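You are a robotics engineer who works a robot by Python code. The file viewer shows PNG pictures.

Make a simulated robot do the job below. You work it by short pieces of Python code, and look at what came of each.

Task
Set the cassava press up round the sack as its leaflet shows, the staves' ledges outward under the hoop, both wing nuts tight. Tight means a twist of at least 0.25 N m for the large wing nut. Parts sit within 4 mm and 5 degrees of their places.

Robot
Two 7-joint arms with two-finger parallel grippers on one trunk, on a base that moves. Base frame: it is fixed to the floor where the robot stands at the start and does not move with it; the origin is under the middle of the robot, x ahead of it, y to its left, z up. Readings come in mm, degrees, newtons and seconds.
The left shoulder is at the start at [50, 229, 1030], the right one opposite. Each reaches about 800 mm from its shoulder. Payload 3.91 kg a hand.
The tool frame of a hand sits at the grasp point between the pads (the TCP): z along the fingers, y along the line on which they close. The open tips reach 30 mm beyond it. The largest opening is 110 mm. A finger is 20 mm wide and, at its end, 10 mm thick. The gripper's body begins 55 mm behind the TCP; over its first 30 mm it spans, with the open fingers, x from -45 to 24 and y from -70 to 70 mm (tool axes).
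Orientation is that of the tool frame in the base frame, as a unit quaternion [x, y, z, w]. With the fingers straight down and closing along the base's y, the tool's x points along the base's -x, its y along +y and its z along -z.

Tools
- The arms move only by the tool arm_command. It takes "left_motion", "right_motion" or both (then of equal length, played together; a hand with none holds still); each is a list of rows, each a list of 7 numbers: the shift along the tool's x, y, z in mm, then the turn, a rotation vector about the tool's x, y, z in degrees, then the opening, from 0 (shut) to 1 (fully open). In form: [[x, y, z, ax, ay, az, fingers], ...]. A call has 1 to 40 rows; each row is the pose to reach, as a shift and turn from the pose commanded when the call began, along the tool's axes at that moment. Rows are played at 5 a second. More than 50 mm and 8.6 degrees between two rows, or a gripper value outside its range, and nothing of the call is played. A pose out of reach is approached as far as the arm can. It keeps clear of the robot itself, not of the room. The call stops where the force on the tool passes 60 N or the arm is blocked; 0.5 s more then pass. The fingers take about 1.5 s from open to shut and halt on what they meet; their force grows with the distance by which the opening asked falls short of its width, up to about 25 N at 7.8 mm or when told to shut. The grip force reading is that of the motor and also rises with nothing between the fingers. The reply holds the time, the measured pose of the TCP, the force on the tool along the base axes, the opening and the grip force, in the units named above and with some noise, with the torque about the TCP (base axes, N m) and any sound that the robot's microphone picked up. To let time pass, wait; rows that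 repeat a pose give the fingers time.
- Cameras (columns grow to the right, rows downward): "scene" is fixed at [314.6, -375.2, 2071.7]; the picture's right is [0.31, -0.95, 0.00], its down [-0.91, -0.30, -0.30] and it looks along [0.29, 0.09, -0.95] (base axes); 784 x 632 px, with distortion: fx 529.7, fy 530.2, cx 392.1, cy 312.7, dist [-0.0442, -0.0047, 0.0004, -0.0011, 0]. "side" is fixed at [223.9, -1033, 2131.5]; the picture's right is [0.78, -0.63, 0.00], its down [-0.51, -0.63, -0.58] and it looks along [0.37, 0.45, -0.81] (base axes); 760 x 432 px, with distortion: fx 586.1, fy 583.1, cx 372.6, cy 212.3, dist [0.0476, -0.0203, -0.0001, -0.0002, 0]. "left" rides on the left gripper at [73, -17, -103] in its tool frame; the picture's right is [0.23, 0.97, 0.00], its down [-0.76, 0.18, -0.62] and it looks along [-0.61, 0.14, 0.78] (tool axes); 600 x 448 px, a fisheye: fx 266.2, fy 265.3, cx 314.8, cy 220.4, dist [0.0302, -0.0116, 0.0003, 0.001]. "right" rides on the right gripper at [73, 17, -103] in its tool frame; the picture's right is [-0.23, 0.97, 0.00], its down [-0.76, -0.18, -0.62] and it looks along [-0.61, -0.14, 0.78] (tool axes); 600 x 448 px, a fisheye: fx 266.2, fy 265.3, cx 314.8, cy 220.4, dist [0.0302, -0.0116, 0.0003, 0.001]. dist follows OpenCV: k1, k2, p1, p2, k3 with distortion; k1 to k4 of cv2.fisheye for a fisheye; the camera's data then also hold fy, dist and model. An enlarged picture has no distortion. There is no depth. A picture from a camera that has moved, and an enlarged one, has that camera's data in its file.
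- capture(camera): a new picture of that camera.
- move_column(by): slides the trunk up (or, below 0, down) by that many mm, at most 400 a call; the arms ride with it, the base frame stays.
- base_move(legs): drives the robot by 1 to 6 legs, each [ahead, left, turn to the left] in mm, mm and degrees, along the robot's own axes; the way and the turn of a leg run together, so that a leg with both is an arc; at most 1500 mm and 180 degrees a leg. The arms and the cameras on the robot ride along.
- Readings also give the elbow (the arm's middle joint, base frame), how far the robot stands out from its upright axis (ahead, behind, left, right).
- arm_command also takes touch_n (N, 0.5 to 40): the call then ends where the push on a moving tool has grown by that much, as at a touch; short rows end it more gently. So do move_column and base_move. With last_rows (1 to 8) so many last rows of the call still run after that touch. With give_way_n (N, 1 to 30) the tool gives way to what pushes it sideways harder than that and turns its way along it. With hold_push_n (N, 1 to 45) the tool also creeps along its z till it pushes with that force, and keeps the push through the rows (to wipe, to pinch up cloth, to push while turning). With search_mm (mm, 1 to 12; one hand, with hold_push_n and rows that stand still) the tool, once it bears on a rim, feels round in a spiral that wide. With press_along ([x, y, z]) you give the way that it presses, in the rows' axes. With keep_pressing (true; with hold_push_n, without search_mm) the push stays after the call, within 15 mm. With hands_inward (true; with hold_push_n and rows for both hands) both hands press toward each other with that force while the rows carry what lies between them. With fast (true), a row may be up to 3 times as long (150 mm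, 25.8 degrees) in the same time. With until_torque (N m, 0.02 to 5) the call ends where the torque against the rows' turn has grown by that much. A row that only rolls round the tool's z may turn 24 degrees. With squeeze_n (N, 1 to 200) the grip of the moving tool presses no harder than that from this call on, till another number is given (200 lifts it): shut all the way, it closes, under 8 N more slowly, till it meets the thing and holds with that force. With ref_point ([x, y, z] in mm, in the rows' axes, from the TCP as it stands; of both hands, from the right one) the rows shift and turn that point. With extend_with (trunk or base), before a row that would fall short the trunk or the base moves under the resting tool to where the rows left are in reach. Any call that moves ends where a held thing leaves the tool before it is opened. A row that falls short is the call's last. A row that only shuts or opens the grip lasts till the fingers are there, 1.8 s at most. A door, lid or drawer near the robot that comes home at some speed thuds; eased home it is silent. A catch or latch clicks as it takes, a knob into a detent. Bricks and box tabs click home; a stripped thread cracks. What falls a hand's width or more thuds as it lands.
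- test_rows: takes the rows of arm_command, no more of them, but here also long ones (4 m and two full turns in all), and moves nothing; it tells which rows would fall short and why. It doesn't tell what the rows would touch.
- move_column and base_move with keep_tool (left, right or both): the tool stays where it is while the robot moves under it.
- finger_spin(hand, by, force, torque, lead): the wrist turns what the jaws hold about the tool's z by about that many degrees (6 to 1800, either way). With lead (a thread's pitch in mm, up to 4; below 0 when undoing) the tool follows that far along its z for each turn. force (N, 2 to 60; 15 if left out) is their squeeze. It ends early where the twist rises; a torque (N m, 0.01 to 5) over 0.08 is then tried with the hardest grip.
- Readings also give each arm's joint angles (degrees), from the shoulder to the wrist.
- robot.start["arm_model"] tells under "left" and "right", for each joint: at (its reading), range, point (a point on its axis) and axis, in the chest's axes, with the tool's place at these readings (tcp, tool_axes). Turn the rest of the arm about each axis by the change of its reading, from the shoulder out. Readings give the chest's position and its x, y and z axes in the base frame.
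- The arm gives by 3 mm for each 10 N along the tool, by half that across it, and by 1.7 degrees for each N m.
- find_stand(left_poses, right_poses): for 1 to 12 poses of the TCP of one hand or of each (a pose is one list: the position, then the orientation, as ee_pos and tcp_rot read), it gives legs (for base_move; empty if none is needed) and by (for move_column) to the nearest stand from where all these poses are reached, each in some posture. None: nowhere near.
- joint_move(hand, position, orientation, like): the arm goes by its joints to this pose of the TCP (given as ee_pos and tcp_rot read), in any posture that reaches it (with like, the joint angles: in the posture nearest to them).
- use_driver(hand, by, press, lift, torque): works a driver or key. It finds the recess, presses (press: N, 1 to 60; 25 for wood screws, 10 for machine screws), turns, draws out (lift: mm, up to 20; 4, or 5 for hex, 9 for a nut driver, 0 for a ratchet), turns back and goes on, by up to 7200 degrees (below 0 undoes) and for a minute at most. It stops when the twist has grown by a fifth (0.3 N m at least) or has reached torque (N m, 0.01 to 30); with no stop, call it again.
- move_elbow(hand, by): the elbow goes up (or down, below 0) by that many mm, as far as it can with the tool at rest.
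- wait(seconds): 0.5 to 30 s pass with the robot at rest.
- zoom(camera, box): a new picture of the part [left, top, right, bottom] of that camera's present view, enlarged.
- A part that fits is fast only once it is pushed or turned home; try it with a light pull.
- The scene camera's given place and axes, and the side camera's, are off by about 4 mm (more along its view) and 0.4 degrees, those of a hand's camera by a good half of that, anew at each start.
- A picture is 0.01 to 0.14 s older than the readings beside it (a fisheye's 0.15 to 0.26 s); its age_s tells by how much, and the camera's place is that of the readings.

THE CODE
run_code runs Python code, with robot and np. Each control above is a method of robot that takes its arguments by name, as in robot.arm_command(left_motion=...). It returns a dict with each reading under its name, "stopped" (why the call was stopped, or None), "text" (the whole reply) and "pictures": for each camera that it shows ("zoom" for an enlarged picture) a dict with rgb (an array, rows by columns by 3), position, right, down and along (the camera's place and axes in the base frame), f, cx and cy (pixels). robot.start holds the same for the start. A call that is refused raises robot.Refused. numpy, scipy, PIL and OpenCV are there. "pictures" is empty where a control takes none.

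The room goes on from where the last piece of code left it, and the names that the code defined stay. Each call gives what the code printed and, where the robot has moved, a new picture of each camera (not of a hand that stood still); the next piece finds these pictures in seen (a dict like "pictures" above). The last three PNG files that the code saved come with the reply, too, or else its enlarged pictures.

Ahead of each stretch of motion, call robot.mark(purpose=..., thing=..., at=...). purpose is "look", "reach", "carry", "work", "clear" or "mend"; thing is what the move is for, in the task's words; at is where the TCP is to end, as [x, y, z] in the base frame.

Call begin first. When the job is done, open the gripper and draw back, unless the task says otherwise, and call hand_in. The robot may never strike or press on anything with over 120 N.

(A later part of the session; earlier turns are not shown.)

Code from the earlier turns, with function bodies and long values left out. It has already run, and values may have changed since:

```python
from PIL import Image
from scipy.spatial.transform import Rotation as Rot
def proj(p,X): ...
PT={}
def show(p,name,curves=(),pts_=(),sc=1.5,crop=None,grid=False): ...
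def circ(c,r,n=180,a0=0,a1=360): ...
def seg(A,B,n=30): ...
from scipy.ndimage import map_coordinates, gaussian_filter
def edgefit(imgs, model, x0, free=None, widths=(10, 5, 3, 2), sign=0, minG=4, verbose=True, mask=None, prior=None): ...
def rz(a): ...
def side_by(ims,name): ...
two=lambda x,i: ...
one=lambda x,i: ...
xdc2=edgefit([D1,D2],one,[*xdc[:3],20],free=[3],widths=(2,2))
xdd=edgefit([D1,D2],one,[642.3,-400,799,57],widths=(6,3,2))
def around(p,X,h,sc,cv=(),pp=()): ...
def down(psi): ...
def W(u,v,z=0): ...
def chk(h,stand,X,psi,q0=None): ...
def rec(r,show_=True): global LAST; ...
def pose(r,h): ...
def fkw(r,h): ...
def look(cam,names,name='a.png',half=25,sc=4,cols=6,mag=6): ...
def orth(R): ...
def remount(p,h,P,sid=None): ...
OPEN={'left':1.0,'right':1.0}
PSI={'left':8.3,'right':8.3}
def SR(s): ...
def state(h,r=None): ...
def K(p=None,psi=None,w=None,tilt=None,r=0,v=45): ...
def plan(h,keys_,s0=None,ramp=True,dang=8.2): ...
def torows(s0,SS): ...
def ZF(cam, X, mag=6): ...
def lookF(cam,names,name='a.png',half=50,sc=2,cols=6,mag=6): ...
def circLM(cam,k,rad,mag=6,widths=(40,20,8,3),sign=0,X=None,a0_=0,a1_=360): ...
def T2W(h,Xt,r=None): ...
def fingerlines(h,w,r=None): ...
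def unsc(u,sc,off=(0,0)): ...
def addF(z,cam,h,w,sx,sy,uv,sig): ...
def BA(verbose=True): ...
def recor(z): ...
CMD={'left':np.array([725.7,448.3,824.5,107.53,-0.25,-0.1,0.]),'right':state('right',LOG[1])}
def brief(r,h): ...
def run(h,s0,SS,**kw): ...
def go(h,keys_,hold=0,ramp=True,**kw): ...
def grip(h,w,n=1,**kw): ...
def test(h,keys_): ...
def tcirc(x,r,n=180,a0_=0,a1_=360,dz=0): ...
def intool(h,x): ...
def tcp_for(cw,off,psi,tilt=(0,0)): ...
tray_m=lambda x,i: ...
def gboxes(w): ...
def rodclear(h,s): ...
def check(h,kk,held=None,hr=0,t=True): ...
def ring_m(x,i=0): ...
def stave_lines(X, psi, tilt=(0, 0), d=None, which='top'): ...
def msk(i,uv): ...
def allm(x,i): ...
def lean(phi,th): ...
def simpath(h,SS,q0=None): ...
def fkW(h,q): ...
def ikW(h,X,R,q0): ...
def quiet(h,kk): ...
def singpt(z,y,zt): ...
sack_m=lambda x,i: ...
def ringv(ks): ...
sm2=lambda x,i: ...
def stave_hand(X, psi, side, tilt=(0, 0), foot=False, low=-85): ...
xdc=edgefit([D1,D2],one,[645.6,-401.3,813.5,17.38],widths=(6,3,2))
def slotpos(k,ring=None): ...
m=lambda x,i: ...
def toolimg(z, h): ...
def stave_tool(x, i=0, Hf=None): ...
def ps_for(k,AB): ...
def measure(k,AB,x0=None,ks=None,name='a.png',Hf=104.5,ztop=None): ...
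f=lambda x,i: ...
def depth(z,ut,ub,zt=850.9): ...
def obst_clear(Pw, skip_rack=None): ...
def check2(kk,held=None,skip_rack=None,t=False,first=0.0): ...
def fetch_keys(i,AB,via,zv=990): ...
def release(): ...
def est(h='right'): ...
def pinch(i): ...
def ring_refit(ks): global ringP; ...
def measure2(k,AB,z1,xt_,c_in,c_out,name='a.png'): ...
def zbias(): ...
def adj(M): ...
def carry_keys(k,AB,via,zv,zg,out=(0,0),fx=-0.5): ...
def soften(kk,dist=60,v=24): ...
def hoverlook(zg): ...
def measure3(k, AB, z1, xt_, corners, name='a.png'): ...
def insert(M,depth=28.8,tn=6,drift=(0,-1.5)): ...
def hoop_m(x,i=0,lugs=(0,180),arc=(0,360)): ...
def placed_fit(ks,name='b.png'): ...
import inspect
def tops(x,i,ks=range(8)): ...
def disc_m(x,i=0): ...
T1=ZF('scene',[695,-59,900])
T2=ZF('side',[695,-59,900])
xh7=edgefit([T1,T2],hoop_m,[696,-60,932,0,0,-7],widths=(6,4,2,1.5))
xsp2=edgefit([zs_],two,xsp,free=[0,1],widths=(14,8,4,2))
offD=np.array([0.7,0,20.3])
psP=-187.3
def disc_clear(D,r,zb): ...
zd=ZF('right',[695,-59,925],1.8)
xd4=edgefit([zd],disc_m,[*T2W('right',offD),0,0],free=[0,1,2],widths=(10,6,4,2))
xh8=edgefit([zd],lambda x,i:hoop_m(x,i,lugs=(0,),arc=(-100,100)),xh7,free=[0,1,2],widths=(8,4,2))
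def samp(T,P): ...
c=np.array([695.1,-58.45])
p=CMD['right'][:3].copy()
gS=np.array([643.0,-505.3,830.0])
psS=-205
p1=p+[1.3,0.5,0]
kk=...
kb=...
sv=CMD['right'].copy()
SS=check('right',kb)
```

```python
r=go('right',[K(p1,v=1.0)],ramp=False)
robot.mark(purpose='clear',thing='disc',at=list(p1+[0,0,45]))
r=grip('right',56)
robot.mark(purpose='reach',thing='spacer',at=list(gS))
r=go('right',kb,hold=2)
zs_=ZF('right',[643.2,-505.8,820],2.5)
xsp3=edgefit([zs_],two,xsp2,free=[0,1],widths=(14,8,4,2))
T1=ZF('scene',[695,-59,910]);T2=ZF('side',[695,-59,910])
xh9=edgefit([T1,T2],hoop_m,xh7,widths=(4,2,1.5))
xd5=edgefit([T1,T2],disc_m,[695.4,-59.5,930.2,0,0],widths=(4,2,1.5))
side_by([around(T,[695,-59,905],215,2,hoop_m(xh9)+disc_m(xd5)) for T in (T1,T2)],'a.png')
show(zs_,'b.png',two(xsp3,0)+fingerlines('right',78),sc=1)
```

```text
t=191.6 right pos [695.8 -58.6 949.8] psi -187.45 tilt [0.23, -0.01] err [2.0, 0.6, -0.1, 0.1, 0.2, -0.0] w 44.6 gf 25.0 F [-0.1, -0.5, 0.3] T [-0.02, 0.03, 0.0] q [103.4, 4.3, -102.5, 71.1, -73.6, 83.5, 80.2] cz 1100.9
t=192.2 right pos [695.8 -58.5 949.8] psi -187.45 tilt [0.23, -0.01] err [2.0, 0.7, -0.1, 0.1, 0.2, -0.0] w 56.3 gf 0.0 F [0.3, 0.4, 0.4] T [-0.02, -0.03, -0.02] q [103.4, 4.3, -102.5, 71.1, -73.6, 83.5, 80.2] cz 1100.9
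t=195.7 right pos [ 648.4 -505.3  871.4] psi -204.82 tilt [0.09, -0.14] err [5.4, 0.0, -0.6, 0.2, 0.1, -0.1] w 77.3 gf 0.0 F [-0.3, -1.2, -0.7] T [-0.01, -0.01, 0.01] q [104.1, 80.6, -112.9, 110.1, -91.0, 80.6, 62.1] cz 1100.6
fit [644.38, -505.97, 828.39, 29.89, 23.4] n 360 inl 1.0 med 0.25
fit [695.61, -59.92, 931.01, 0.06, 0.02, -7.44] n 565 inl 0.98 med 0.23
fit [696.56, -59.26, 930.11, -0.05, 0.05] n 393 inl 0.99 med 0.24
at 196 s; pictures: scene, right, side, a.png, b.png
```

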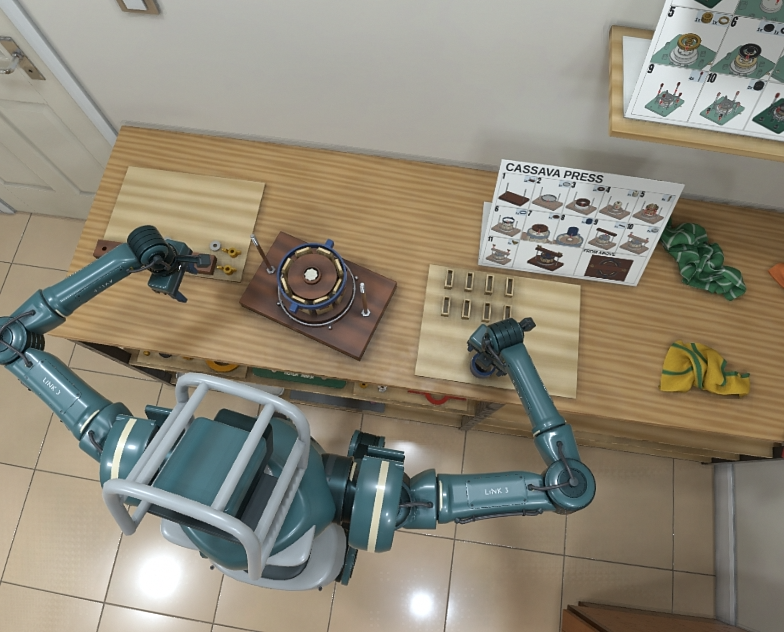

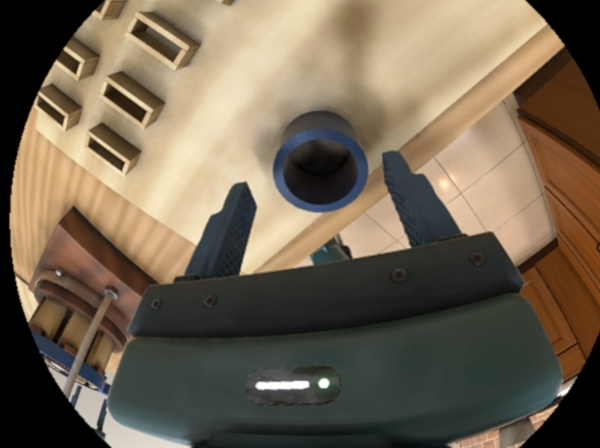

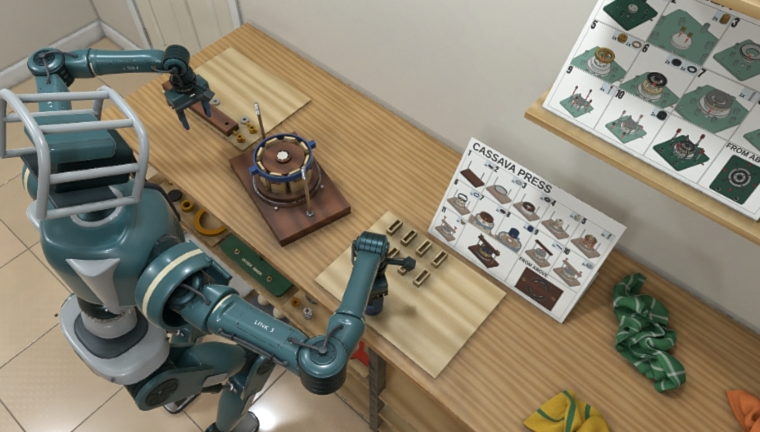

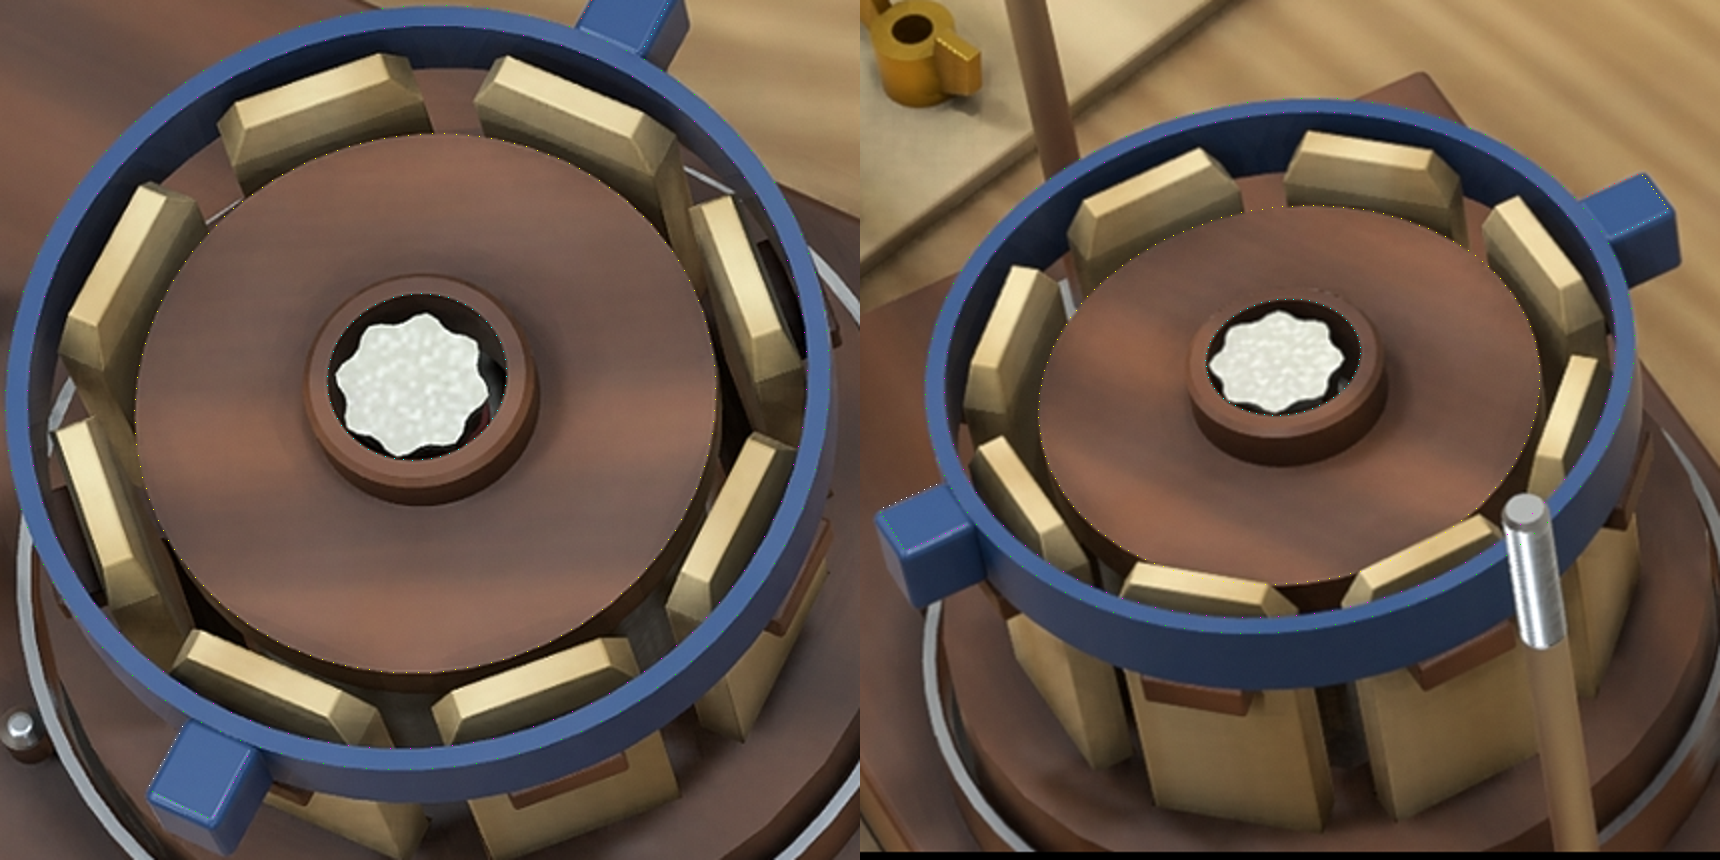

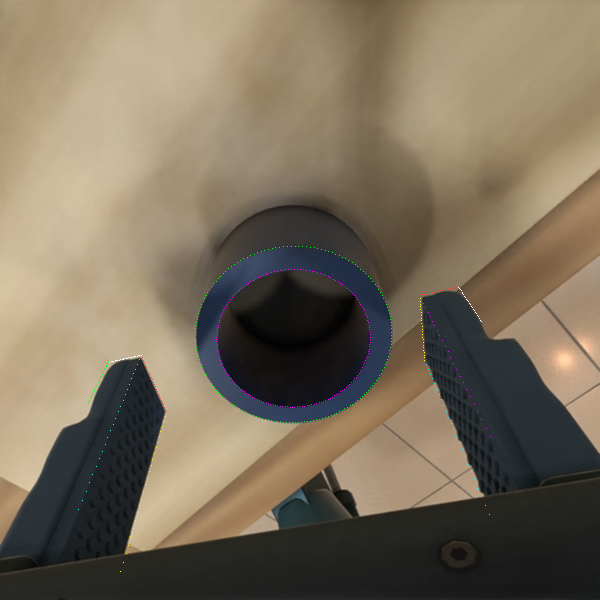

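```python
print(est('right'),CMD['right'])
CMD['right'][0]+=3.0
p=CMD['right'][:3].copy()
r=go('right',[K(p+[-4.0,-0.7,-20],v=20),K(p+[-4.0,-0.7,-41.4],w=70,v=16)])
r=grip('right',0)
zs_=ZF('right',[643.2,-505.8,820],2.2)
def sp_m(x,i=0): return [tcirc(x,29.89,120),tcirc(x,23.4,120)]
xsp4=edgefit([zs_],sp_m,[*xsp3[:3],0,0],free=[0,1,2],widths=(14,8,4,2)); print(intool('right',xsp4))
show(zs_,'b.png',sp_m(xsp4,0)+fingerlines('right',60),sc=1.2)
```

```text
[ 647.2 -505.1  871.5] [ 643.  -505.3  872.  -205.     0.     0.     0.7]
t=196.9 right pos [ 642.2 -506.7  830.5] psi -204.82 tilt [0.09, -0.14] err [0.2, -0.7, -0.1, 0.2, 0.1, -0.1] w 70.1 gf 0.1 F [0.9, 0.3, 0.0] T [-0.01, 0.0, -0.03] q [98.8, 80.0, -115.0, 109.4, -94.1, 74.1, 62.7] cz 1100.6
t=197.9 right pos [ 642.1 -506.8  830.5] psi -204.82 tilt [0.09, -0.14] err [0.1, -0.8, -0.1, 0.2, 0.1, -0.1] w 59.6 gf 24.4 F [-0.4, 0.1, -0.4] T [-0.04, 0.01, -0.02] q [98.8, 80.0, -114.9, 109.4, -94.1, 74.1, 62.7] cz 1100.6
fit [642.61, -507.01, 828.41, 0.0, 0.0] n 223 inl 0.96 med 0.2
(array([ 0.6, -0. ,  2.1]), array([ 0.1, -0.1]))
at 198 s; pictures: scene, right, side, b.png
```

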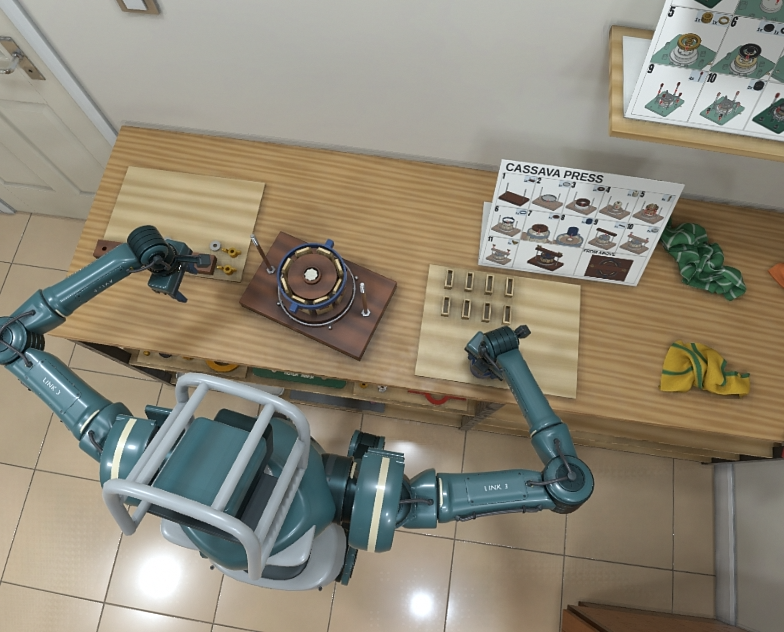

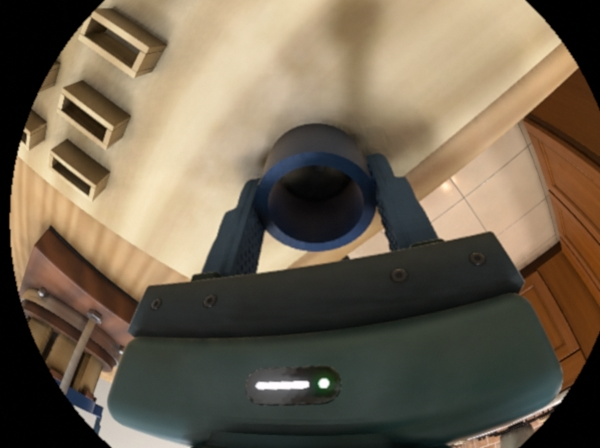

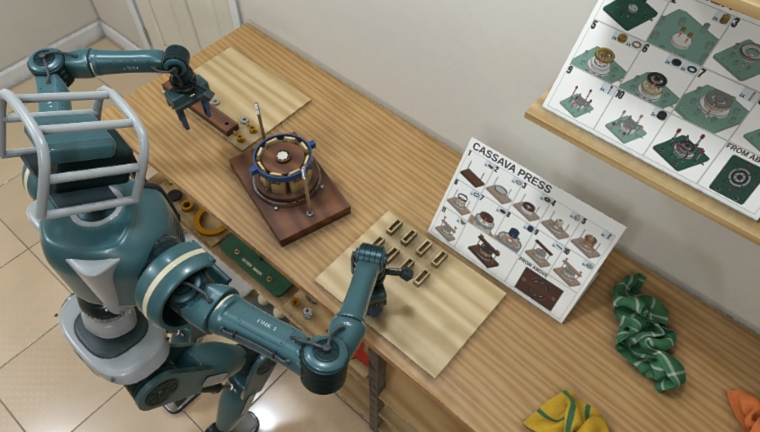

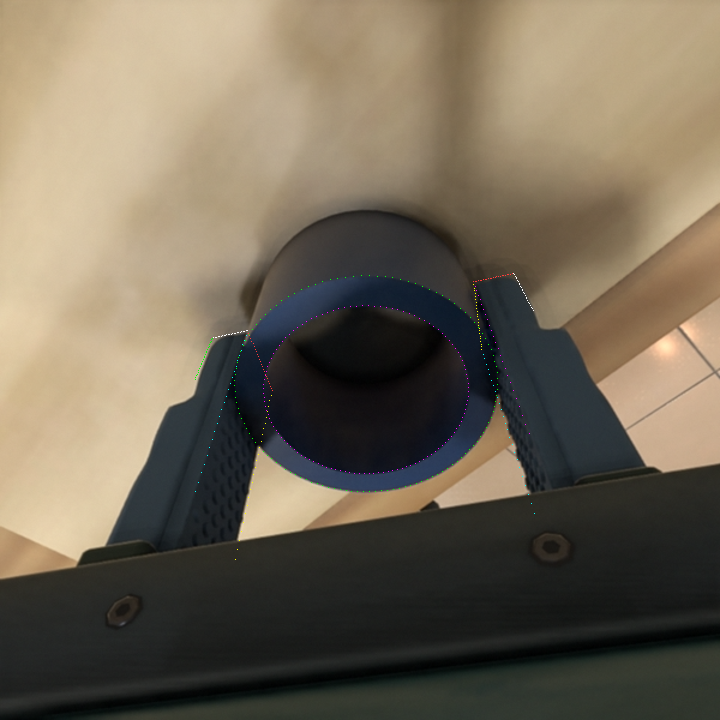

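```python
offS=np.array([0.6,0,2.1]); p=CMD['right'][:3].copy()
hov=tcp_for([696.4,-59.5,978.5],offS,psP); print(hov)
kk=[K(p+[0,0,70],r=45,v=35),K([612,-340,990],psi=-197,r=100),K([612,-165,1008],psi=-190,r=60),K(hov+[0,0,28],psi=psP,r=22,v=40),K(hov,v=20)]
SS=check('right',kk)
D=np.vstack([SS[:-1]*(1-f)+SS[1:]*f for f in(0.25,0.5,0.75,1.0)]); print(disc_clear(D,30,44)); print(np.round(SS[:,:4]))
assert 'every row' in quiet('right',kk)[1] and disc_clear(D,30,44)>15
robot.mark(purpose='carry',thing='spacer',at=[695.8,-59.4,962])
r=go('right',kk,hold=2)
zd=ZF('right',[695,-59,945],1.8)
xs5=edgefit([zd],sp_m,[*T2W('right',offS),0,0],free=[0,1,2],widths=(10,6,4,2)); print(intool('right',xs5))
xh8=edgefit([zd],lambda x,i:hoop_m(x,i,lugs=(0,),arc=(-110,110)),xh9,free=[0,1,2],widths=(8,4,2))
xd6=edgefit([zd],lambda x,i:[tcirc(x,56.8,100,-90,90,dz=-11.8)],[*(xd5[:3]+xh8[:3]-xh9[:3]),0,0],free=[0,1],widths=(4,2))
show(zd,'a.png',sp_m(xs5)+hoop_m(xh8)+disc_m(xd6)+[tcirc(xs5,29.9,60,dz=-41.6)],sc=1.8)
```

```text
[695.8 -59.4 980.6]
16 rows; min rod clearance 42.3 at [ 627.5 -152.9 1007.3 -189.8]
16 rows
every row is in reach
26.153508008276987
[[ 642. -506.  849. -205.]
 [ 641. -501.  884. -205.]
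 [ 637. -478.  915. -204.]
 [ 630. -440.  936. -202.]
 [ 624. -402.  956. -200.]
 [ 618. -362.  973. -198.]
 [ 614. -321.  986. -196.]
 [ 612. -278.  996. -195.]
 [ 612. -235. 1001. -193.]
 [ 615. -192. 1005. -191.]
 [ 628. -153. 1007. -190.]
 [ 648. -119. 1008. -189.]
 [ 672.  -89. 1008. -188.]
 [ 693.  -63. 1002. -187.]
 [ 696.  -59.  986. -187.]
 [ 696.  -59.  981. -187.]]
t=201.7 right pos [693.  -59.3 982.7] psi -187.00 tilt [-0.01, -0.23] err [-2.8, 0.1, 2.1, 0.3, -0.0, -0.2] w 59.6 gf 25.0 F [0.0, 0.8, -0.7] T [0.0, 0.01, -0.01] q [106.1, 4.3, -100.7, 70.5, -72.0, 86.6, 79.5] cz 1099.6
fit [693.5, -59.31, 980.51, 0.0, 0.0] n 229 inl 0.92 med 0.21
(array([ 0.5, -0. ,  2.2]), array([ 0.2, -0. ]))
fit [694.62, -60.0, 932.39, 0.06, 0.02, -7.44] n 268 inl 0.92 med 0.23
fit [695.8, -59.32, 931.49, 0.0, 0.0] n 97 inl 0.95 med 0.03
at 202 s; pictures: scene, right, side, a.png
```

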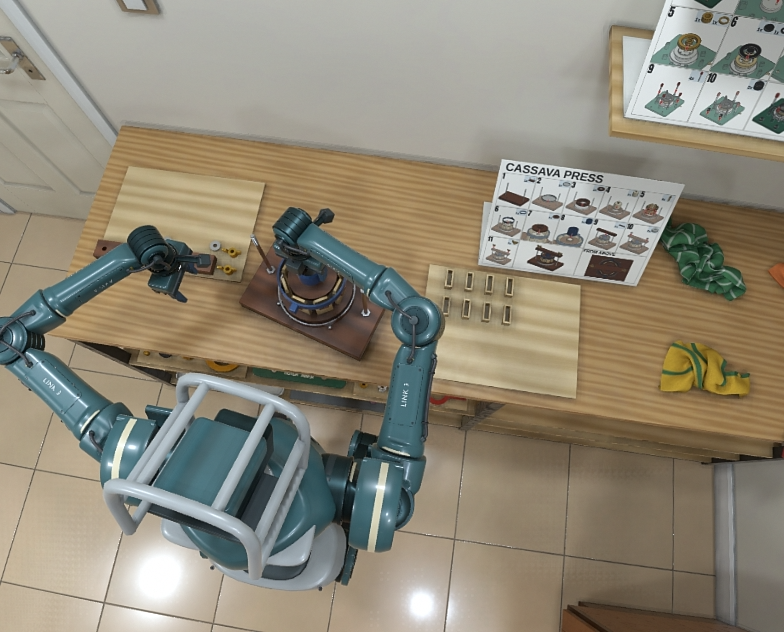

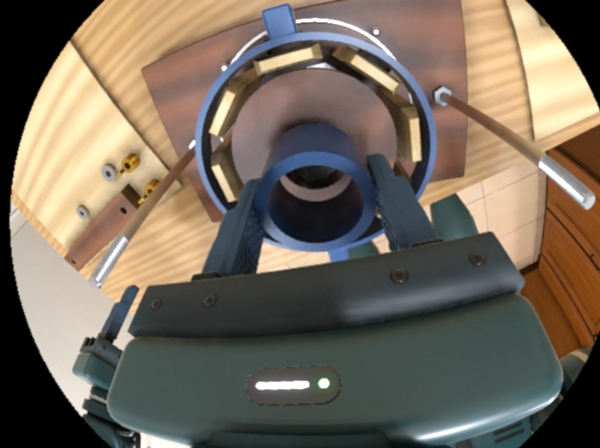

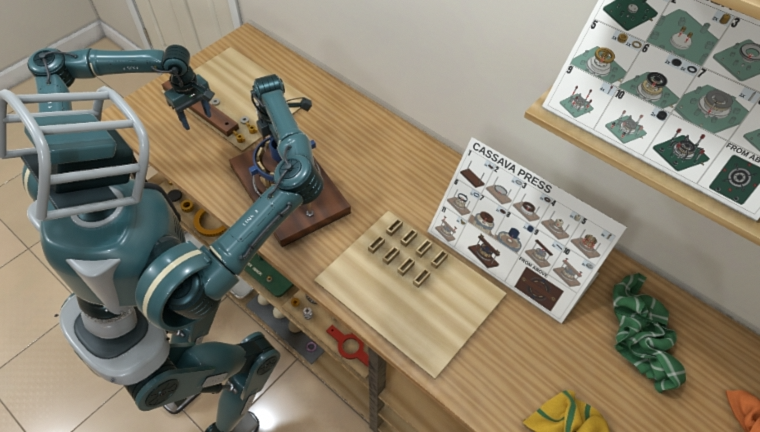

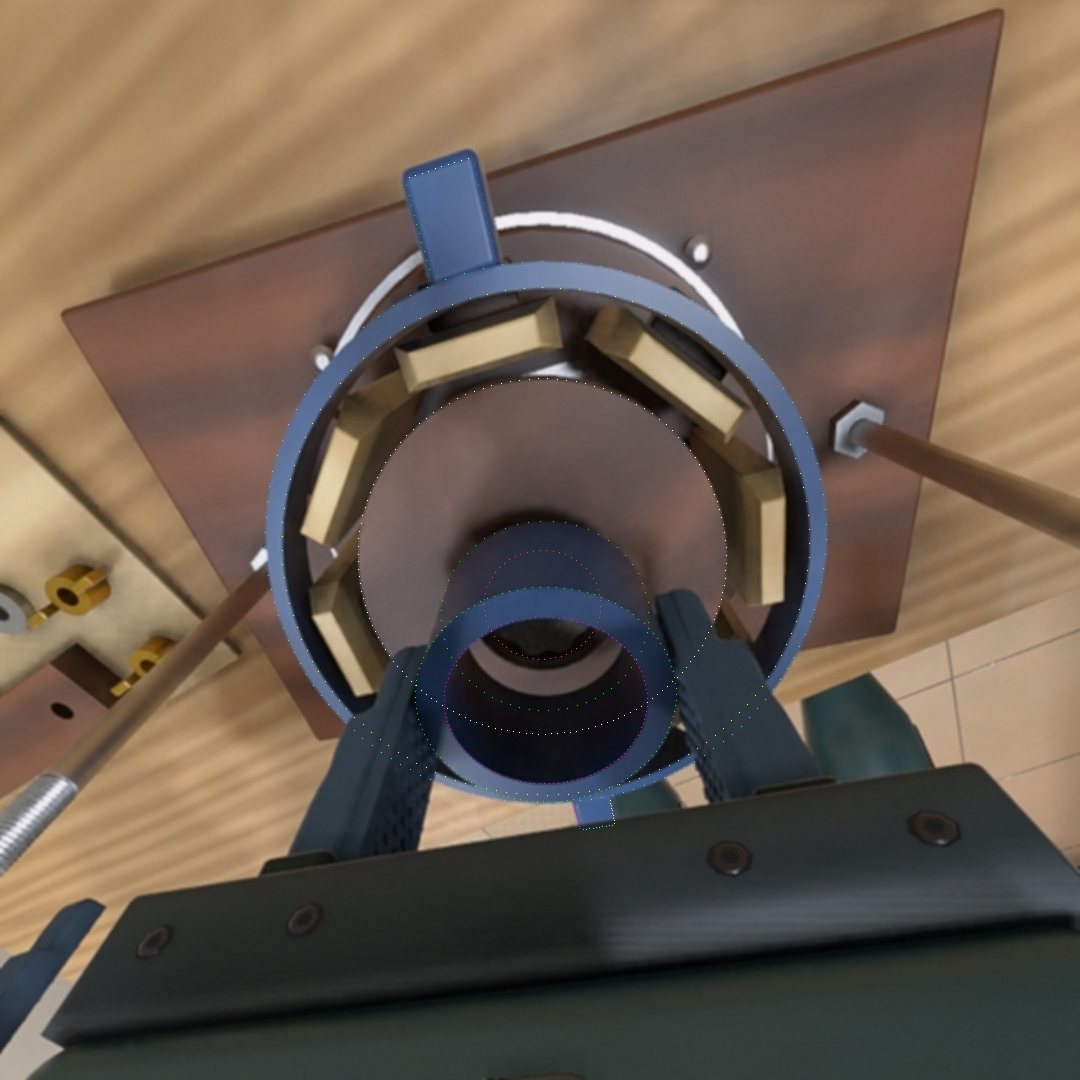

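```python
p=CMD['right'][:3].copy()
r=go('right',[K(p+[1.9,0,-5],v=4),K(p+[1.9,0,-24],v=4)],ramp=False,touch_n=4)
zd=ZF('right',[695,-59,935],1.8)
xs6=edgefit([zd],sp_m,[*T2W('right',offS),0,0],free=[0,1,2],widths=(10,6,4,2)); print(intool('right',xs6))
xh8=edgefit([zd],lambda x,i:hoop_m(x,i,lugs=(0,),arc=(-110,110)),xh9,free=[0,1,2],widths=(8,4,2))
xd6=edgefit([zd],lambda x,i:[tcirc(x,56.8,100,-90,90,dz=-11.8)],[*(xd5[:3]+xh8[:3]-xh9[:3]),0,0],free=[0,1],widths=(4,2))
print('spacer top above hoop top',xs6[2]-xh8[2],'expected',930.1-11.8+41.6-931.0)
show(zd,'a.png',sp_m(xs6)+hoop_m(xh8)+disc_m(xd6)+[tcirc(xs6,29.9,60,dz=-41.6)],sc=1.5)
```

```text
(cmd reset) stopped in row 7 (right hand): the force on the tool changed by as much as was asked; the commanded pose now lies on the row's line, as far along as the tool got
t=203.9 right pos [695.  -59.5 962. ] psi -187.00 tilt [0.1, -0.24] err [0.0, 0.0, 0.0, 0.0, 0.0, 0.0] w 59.6 gf 24.5 F [0.0, -0.8, 1.3] T [0.02, 0.01, 0.01] q [104.3, 4.3, -101.8, 70.9, -73.3, 84.8, 79.6] cz 1099.6
   ! stopped in row 7 (right hand): the force on the tool changed by as much as was asked; the commanded pose now lies on the row's line, as far along as the tool got
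fit [695.53, -59.52, 959.8, 0.0, 0.0] n 237 inl 0.96 med 0.2
(array([ 0.5, -0. ,  2.2]), array([ 0.2, -0.1]))
fit [695.09, -60.02, 932.06, 0.06, 0.02, -7.44] n 267 inl 0.92 med 0.24
fit [696.21, -59.33, 931.16, 0.0, 0.0] n 95 inl 0.98 med 0.16
spacer top above hoop top 27.7464840594115 expected 28.90000000000009
at 204 s; pictures: scene, right, side, a.png
```

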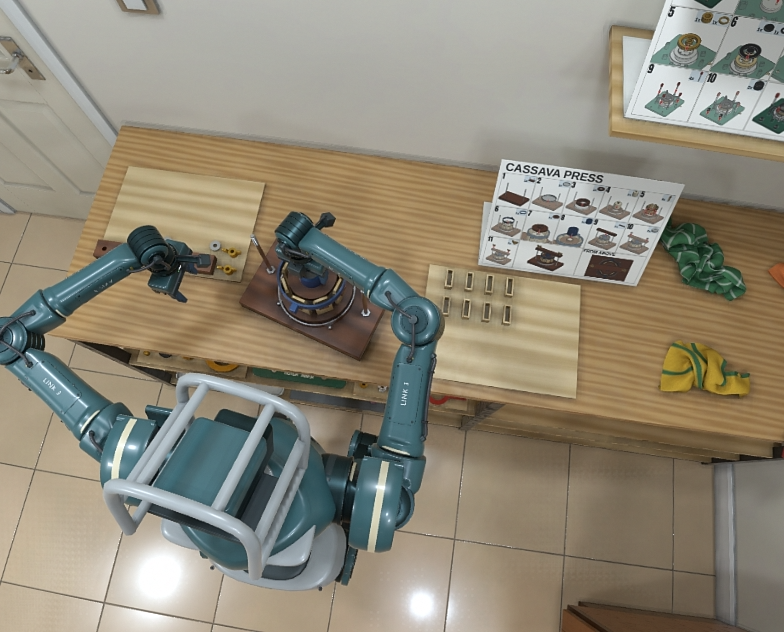

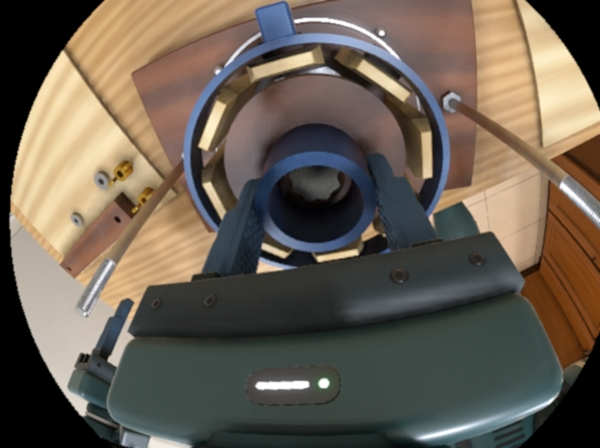

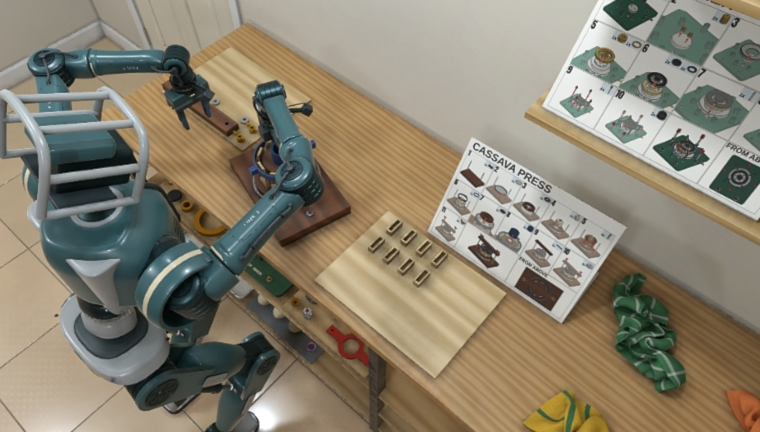

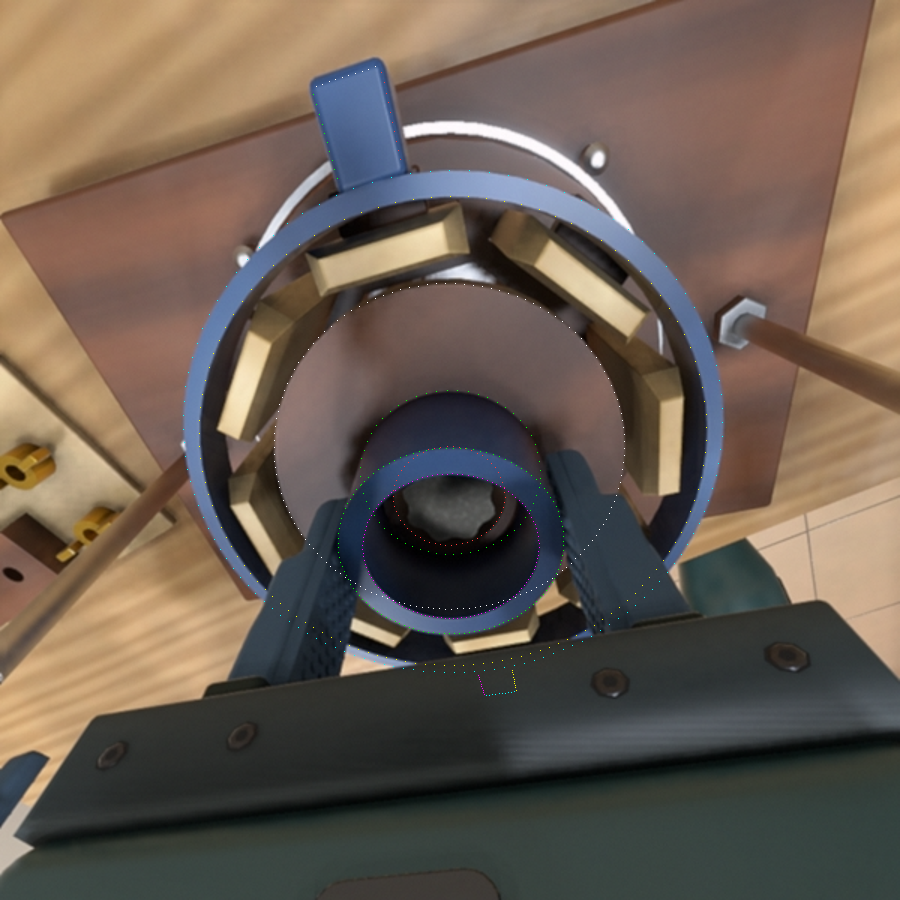

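```python
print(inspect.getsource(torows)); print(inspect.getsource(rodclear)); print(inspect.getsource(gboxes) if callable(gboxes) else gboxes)
B1=ZF('scene',[660,385,812],4);B2=ZF('side',[660,385,812],4)
def bar_m(x,i=0,L=160,Wd=23,hs=134.7,hr=6,ends=(-1,1)):
    R=Rot.from_rotvec(np.radians([x[3],x[4],0])).as_matrix()@rz(x[5]); E=[]
    for s in ends:
        E+=[circ([s*hs,0,0],hr,24),seg((s*L,-Wd+3,0),(s*L,Wd-3,0),12),seg((s*35,Wd,0),(s*(L-3),Wd,0),30),seg((s*35,-Wd,0),(s*(L-3),-Wd,0),30)]
    return [e@R.T+x[:3] for e in E]
xb0=np.array([658.7,385.2,812.4,0,0,99.55])
side_by([show(B,None,bar_m(xb0),sc=1.2) for B in(B1,B2)],'a.png')
print(state('left'),CMD['left'])
zr_=ZF('right',PT['rodR_top']-[0,0,15],6); show(zr_,'b.png',sc=1.5)
```

```text
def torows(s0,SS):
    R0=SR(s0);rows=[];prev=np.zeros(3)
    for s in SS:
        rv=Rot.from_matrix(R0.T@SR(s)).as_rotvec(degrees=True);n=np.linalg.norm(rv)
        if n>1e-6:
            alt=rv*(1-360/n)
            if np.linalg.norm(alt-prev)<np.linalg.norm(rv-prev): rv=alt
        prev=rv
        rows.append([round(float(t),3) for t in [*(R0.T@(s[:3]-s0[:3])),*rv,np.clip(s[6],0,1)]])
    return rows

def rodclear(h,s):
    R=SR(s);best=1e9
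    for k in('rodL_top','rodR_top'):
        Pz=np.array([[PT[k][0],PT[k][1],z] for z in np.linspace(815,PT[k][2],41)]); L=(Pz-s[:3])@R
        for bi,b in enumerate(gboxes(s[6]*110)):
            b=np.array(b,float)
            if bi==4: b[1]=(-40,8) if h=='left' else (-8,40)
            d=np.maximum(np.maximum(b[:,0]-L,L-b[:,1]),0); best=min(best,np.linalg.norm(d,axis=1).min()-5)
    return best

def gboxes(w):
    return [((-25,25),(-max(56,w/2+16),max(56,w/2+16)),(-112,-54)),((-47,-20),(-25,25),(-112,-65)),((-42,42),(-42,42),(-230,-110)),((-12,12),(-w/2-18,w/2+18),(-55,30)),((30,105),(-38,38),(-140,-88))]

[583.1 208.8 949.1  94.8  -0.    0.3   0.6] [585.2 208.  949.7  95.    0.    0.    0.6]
at 204 s; pictures: a.png, b.png
```

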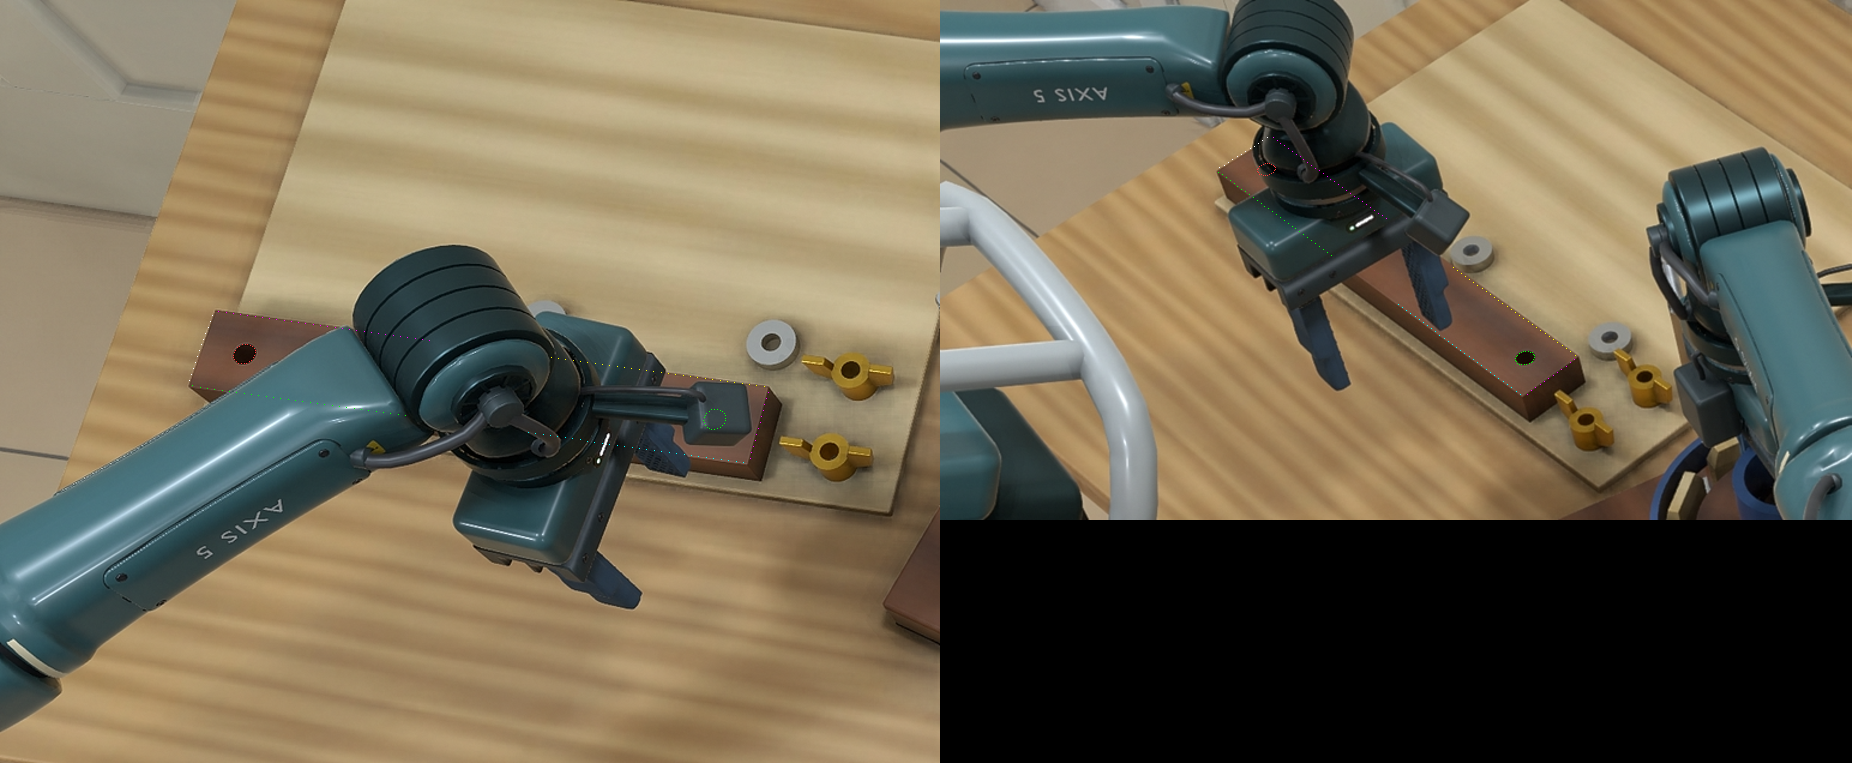

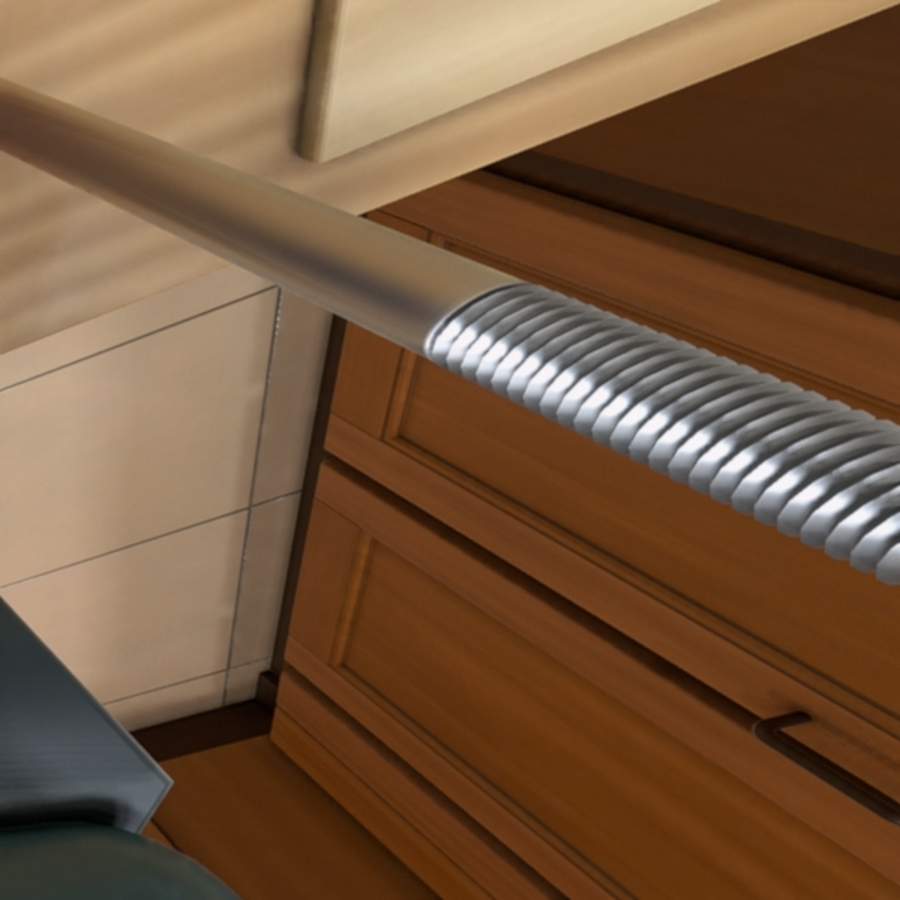

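```python
zl_=ZF('right',PT['rodL_top']-[0,0,15],6)
ims=[]
for z_,k in((zr_,'rodR_top'),(zl_,'rodL_top')):
    c=PT[k].copy(); d=z_['position']-c; a_=np.arctan2(d[1],d[0])
    zs=np.arange(975,1020,0.05); th=a_+np.radians(np.arange(-70,70,0.5))
    P=np.array([[c[0]+5*np.cos(t),c[1]+5*np.sin(t),z] for z in zs[::-1] for t in th]); uv=proj(z_,P)
    I=np.stack([map_coordinates(z_['rgb'][...,ch].astype(float),[uv[:,1],uv[:,0]],order=1) for ch in range(3)],-1).reshape(len(zs),len(th),3)
    ims.append(Image.fromarray(I.astype('uint8')))
    g=I.mean(2)[:,100:180].mean(1)[::-1]; m=(zs>988)&(zs<1005); g=g[m]-gaussian_filter(g,30)[m]
    ps=np.arange(0.8,4,0.01); A=[abs(np.sum(g*np.exp(2j*np.pi*zs[m]/q))) for q in ps]; print(k,'pitch',ps[np.argmax(A)])
side_by(ims+[show(zl_,None,sc=1.5)],'a.png')
```

```text
rodR_top pitch 1.4900000000000007
rodL_top pitch 1.4900000000000007
at 204 s; pictures: a.png
```

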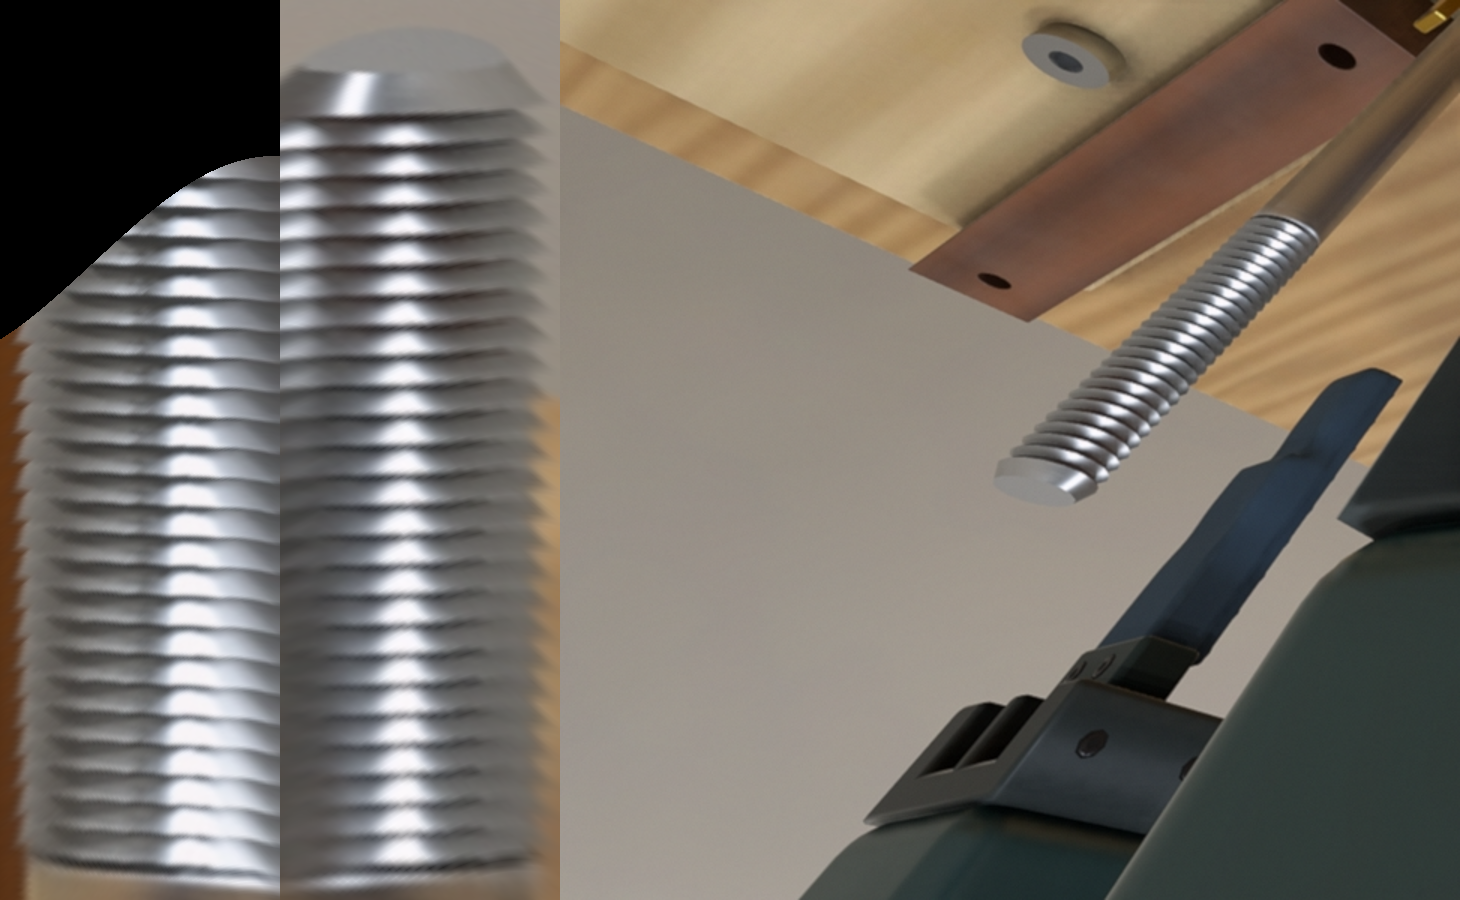

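```python
def go2(kL,kR,hold=0,dry=False,**kw):
    sL,SL=plan('left',kL,CMD['left'].copy()); sR,SRr=plan('right',kR,CMD['right'].copy())
    n=max(len(SL),len(SRr),0); n=max(n,len(SL)+hold)
    pad=lambda S:np.vstack([S]+[S[-1]]*(n-len(S)))
    SL,SRr=pad(SL),pad(SRr); a=dict(left_motion=torows(sL,SL),right_motion=torows(sR,SRr))
    if dry: print(n,robot.test_rows(**a)['text']); return
    r=robot.arm_command(**a,**kw); rec(r,False)
    for h,S in(('left',SL),('right',SRr)):
        OPEN[h]=float(S[-1][6]); PSI[h]=S[-1][3]; CMD[h]=S[-1].copy() if not r['stopped'] else state(h); brief(r,h)
    return r
p=CMD['right'][:3].copy(); CMD['left'][:3]=[583.5,208.5,949.3]
gB=np.array([658.7,385.2,821.0]); psBar=99.55
kR=[K(p+[0,0,48],r=18,v=30),K([612,-160,1010],r=60),K([590,-450,985],psi=-200)]
kL=[K(gB+[0,0,95],psi=psBar,w=68,r=60,v=35),K(gB+[0,0,30],v=25)]
sv=CMD['right'].copy(); CMD['right'][6]=71/110; check('right',kR,t=False); go2(kL,kR,hold=2,dry=True); CMD['right']=sv
robot.mark(purpose='clear',thing='spacer',at=[590,-450,985])
r=grip('right',71)
robot.mark(purpose='reach',thing='bar',at=list(gB))
r=go2(kL,kR,hold=2)
```

```text
13 rows; min rod clearance 28.9 at [ 650.  -114.6 1009.9 -187. ]
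13 every row is in reach
t=204.4 right pos [695.  -59.5 961.9] psi -187.00 tilt [0.1, -0.24] err [0.0, 0.0, -0.1, 0.0, 0.0, 0.0] w 70.5 gf 0.1 F [0.1, 0.6, -0.2] T [-0.01, 0.04, -0.01] q [104.3, 4.3, -101.8, 70.9, -73.2, 84.8, 79.6] cz 1099.6
t=207.6 left pos [659.  384.6 851.1] psi 99.33 tilt [0.2, 0.59] err [0.3, -0.6, 0.1, -0.2, 0.2, 0.6] w 67.9 gf 0.1 F [0.0, -0.2, 0.6] T [-0.04, -0.05, -0.01] q [93.3, 56.9, -107.9, 63.1, -81.6, 77.9, -83.9] cz 1098.1
t=207.6 right pos [ 589.9 -450.2  983.2] psi -199.81 tilt [-0.09, 0.13] err [-0.1, -0.2, -1.8, 0.2, -0.1, 0.1] w 70.5 gf 0.0 F [0.9, 0.5, 0.2] T [-0.01, 0.01, 0.04] q [116.5, 81.4, -103.1, 124.7, -79.2, 98.7, 71.7] cz 1098.1
at 208 s; pictures: scene, right, left, side
```

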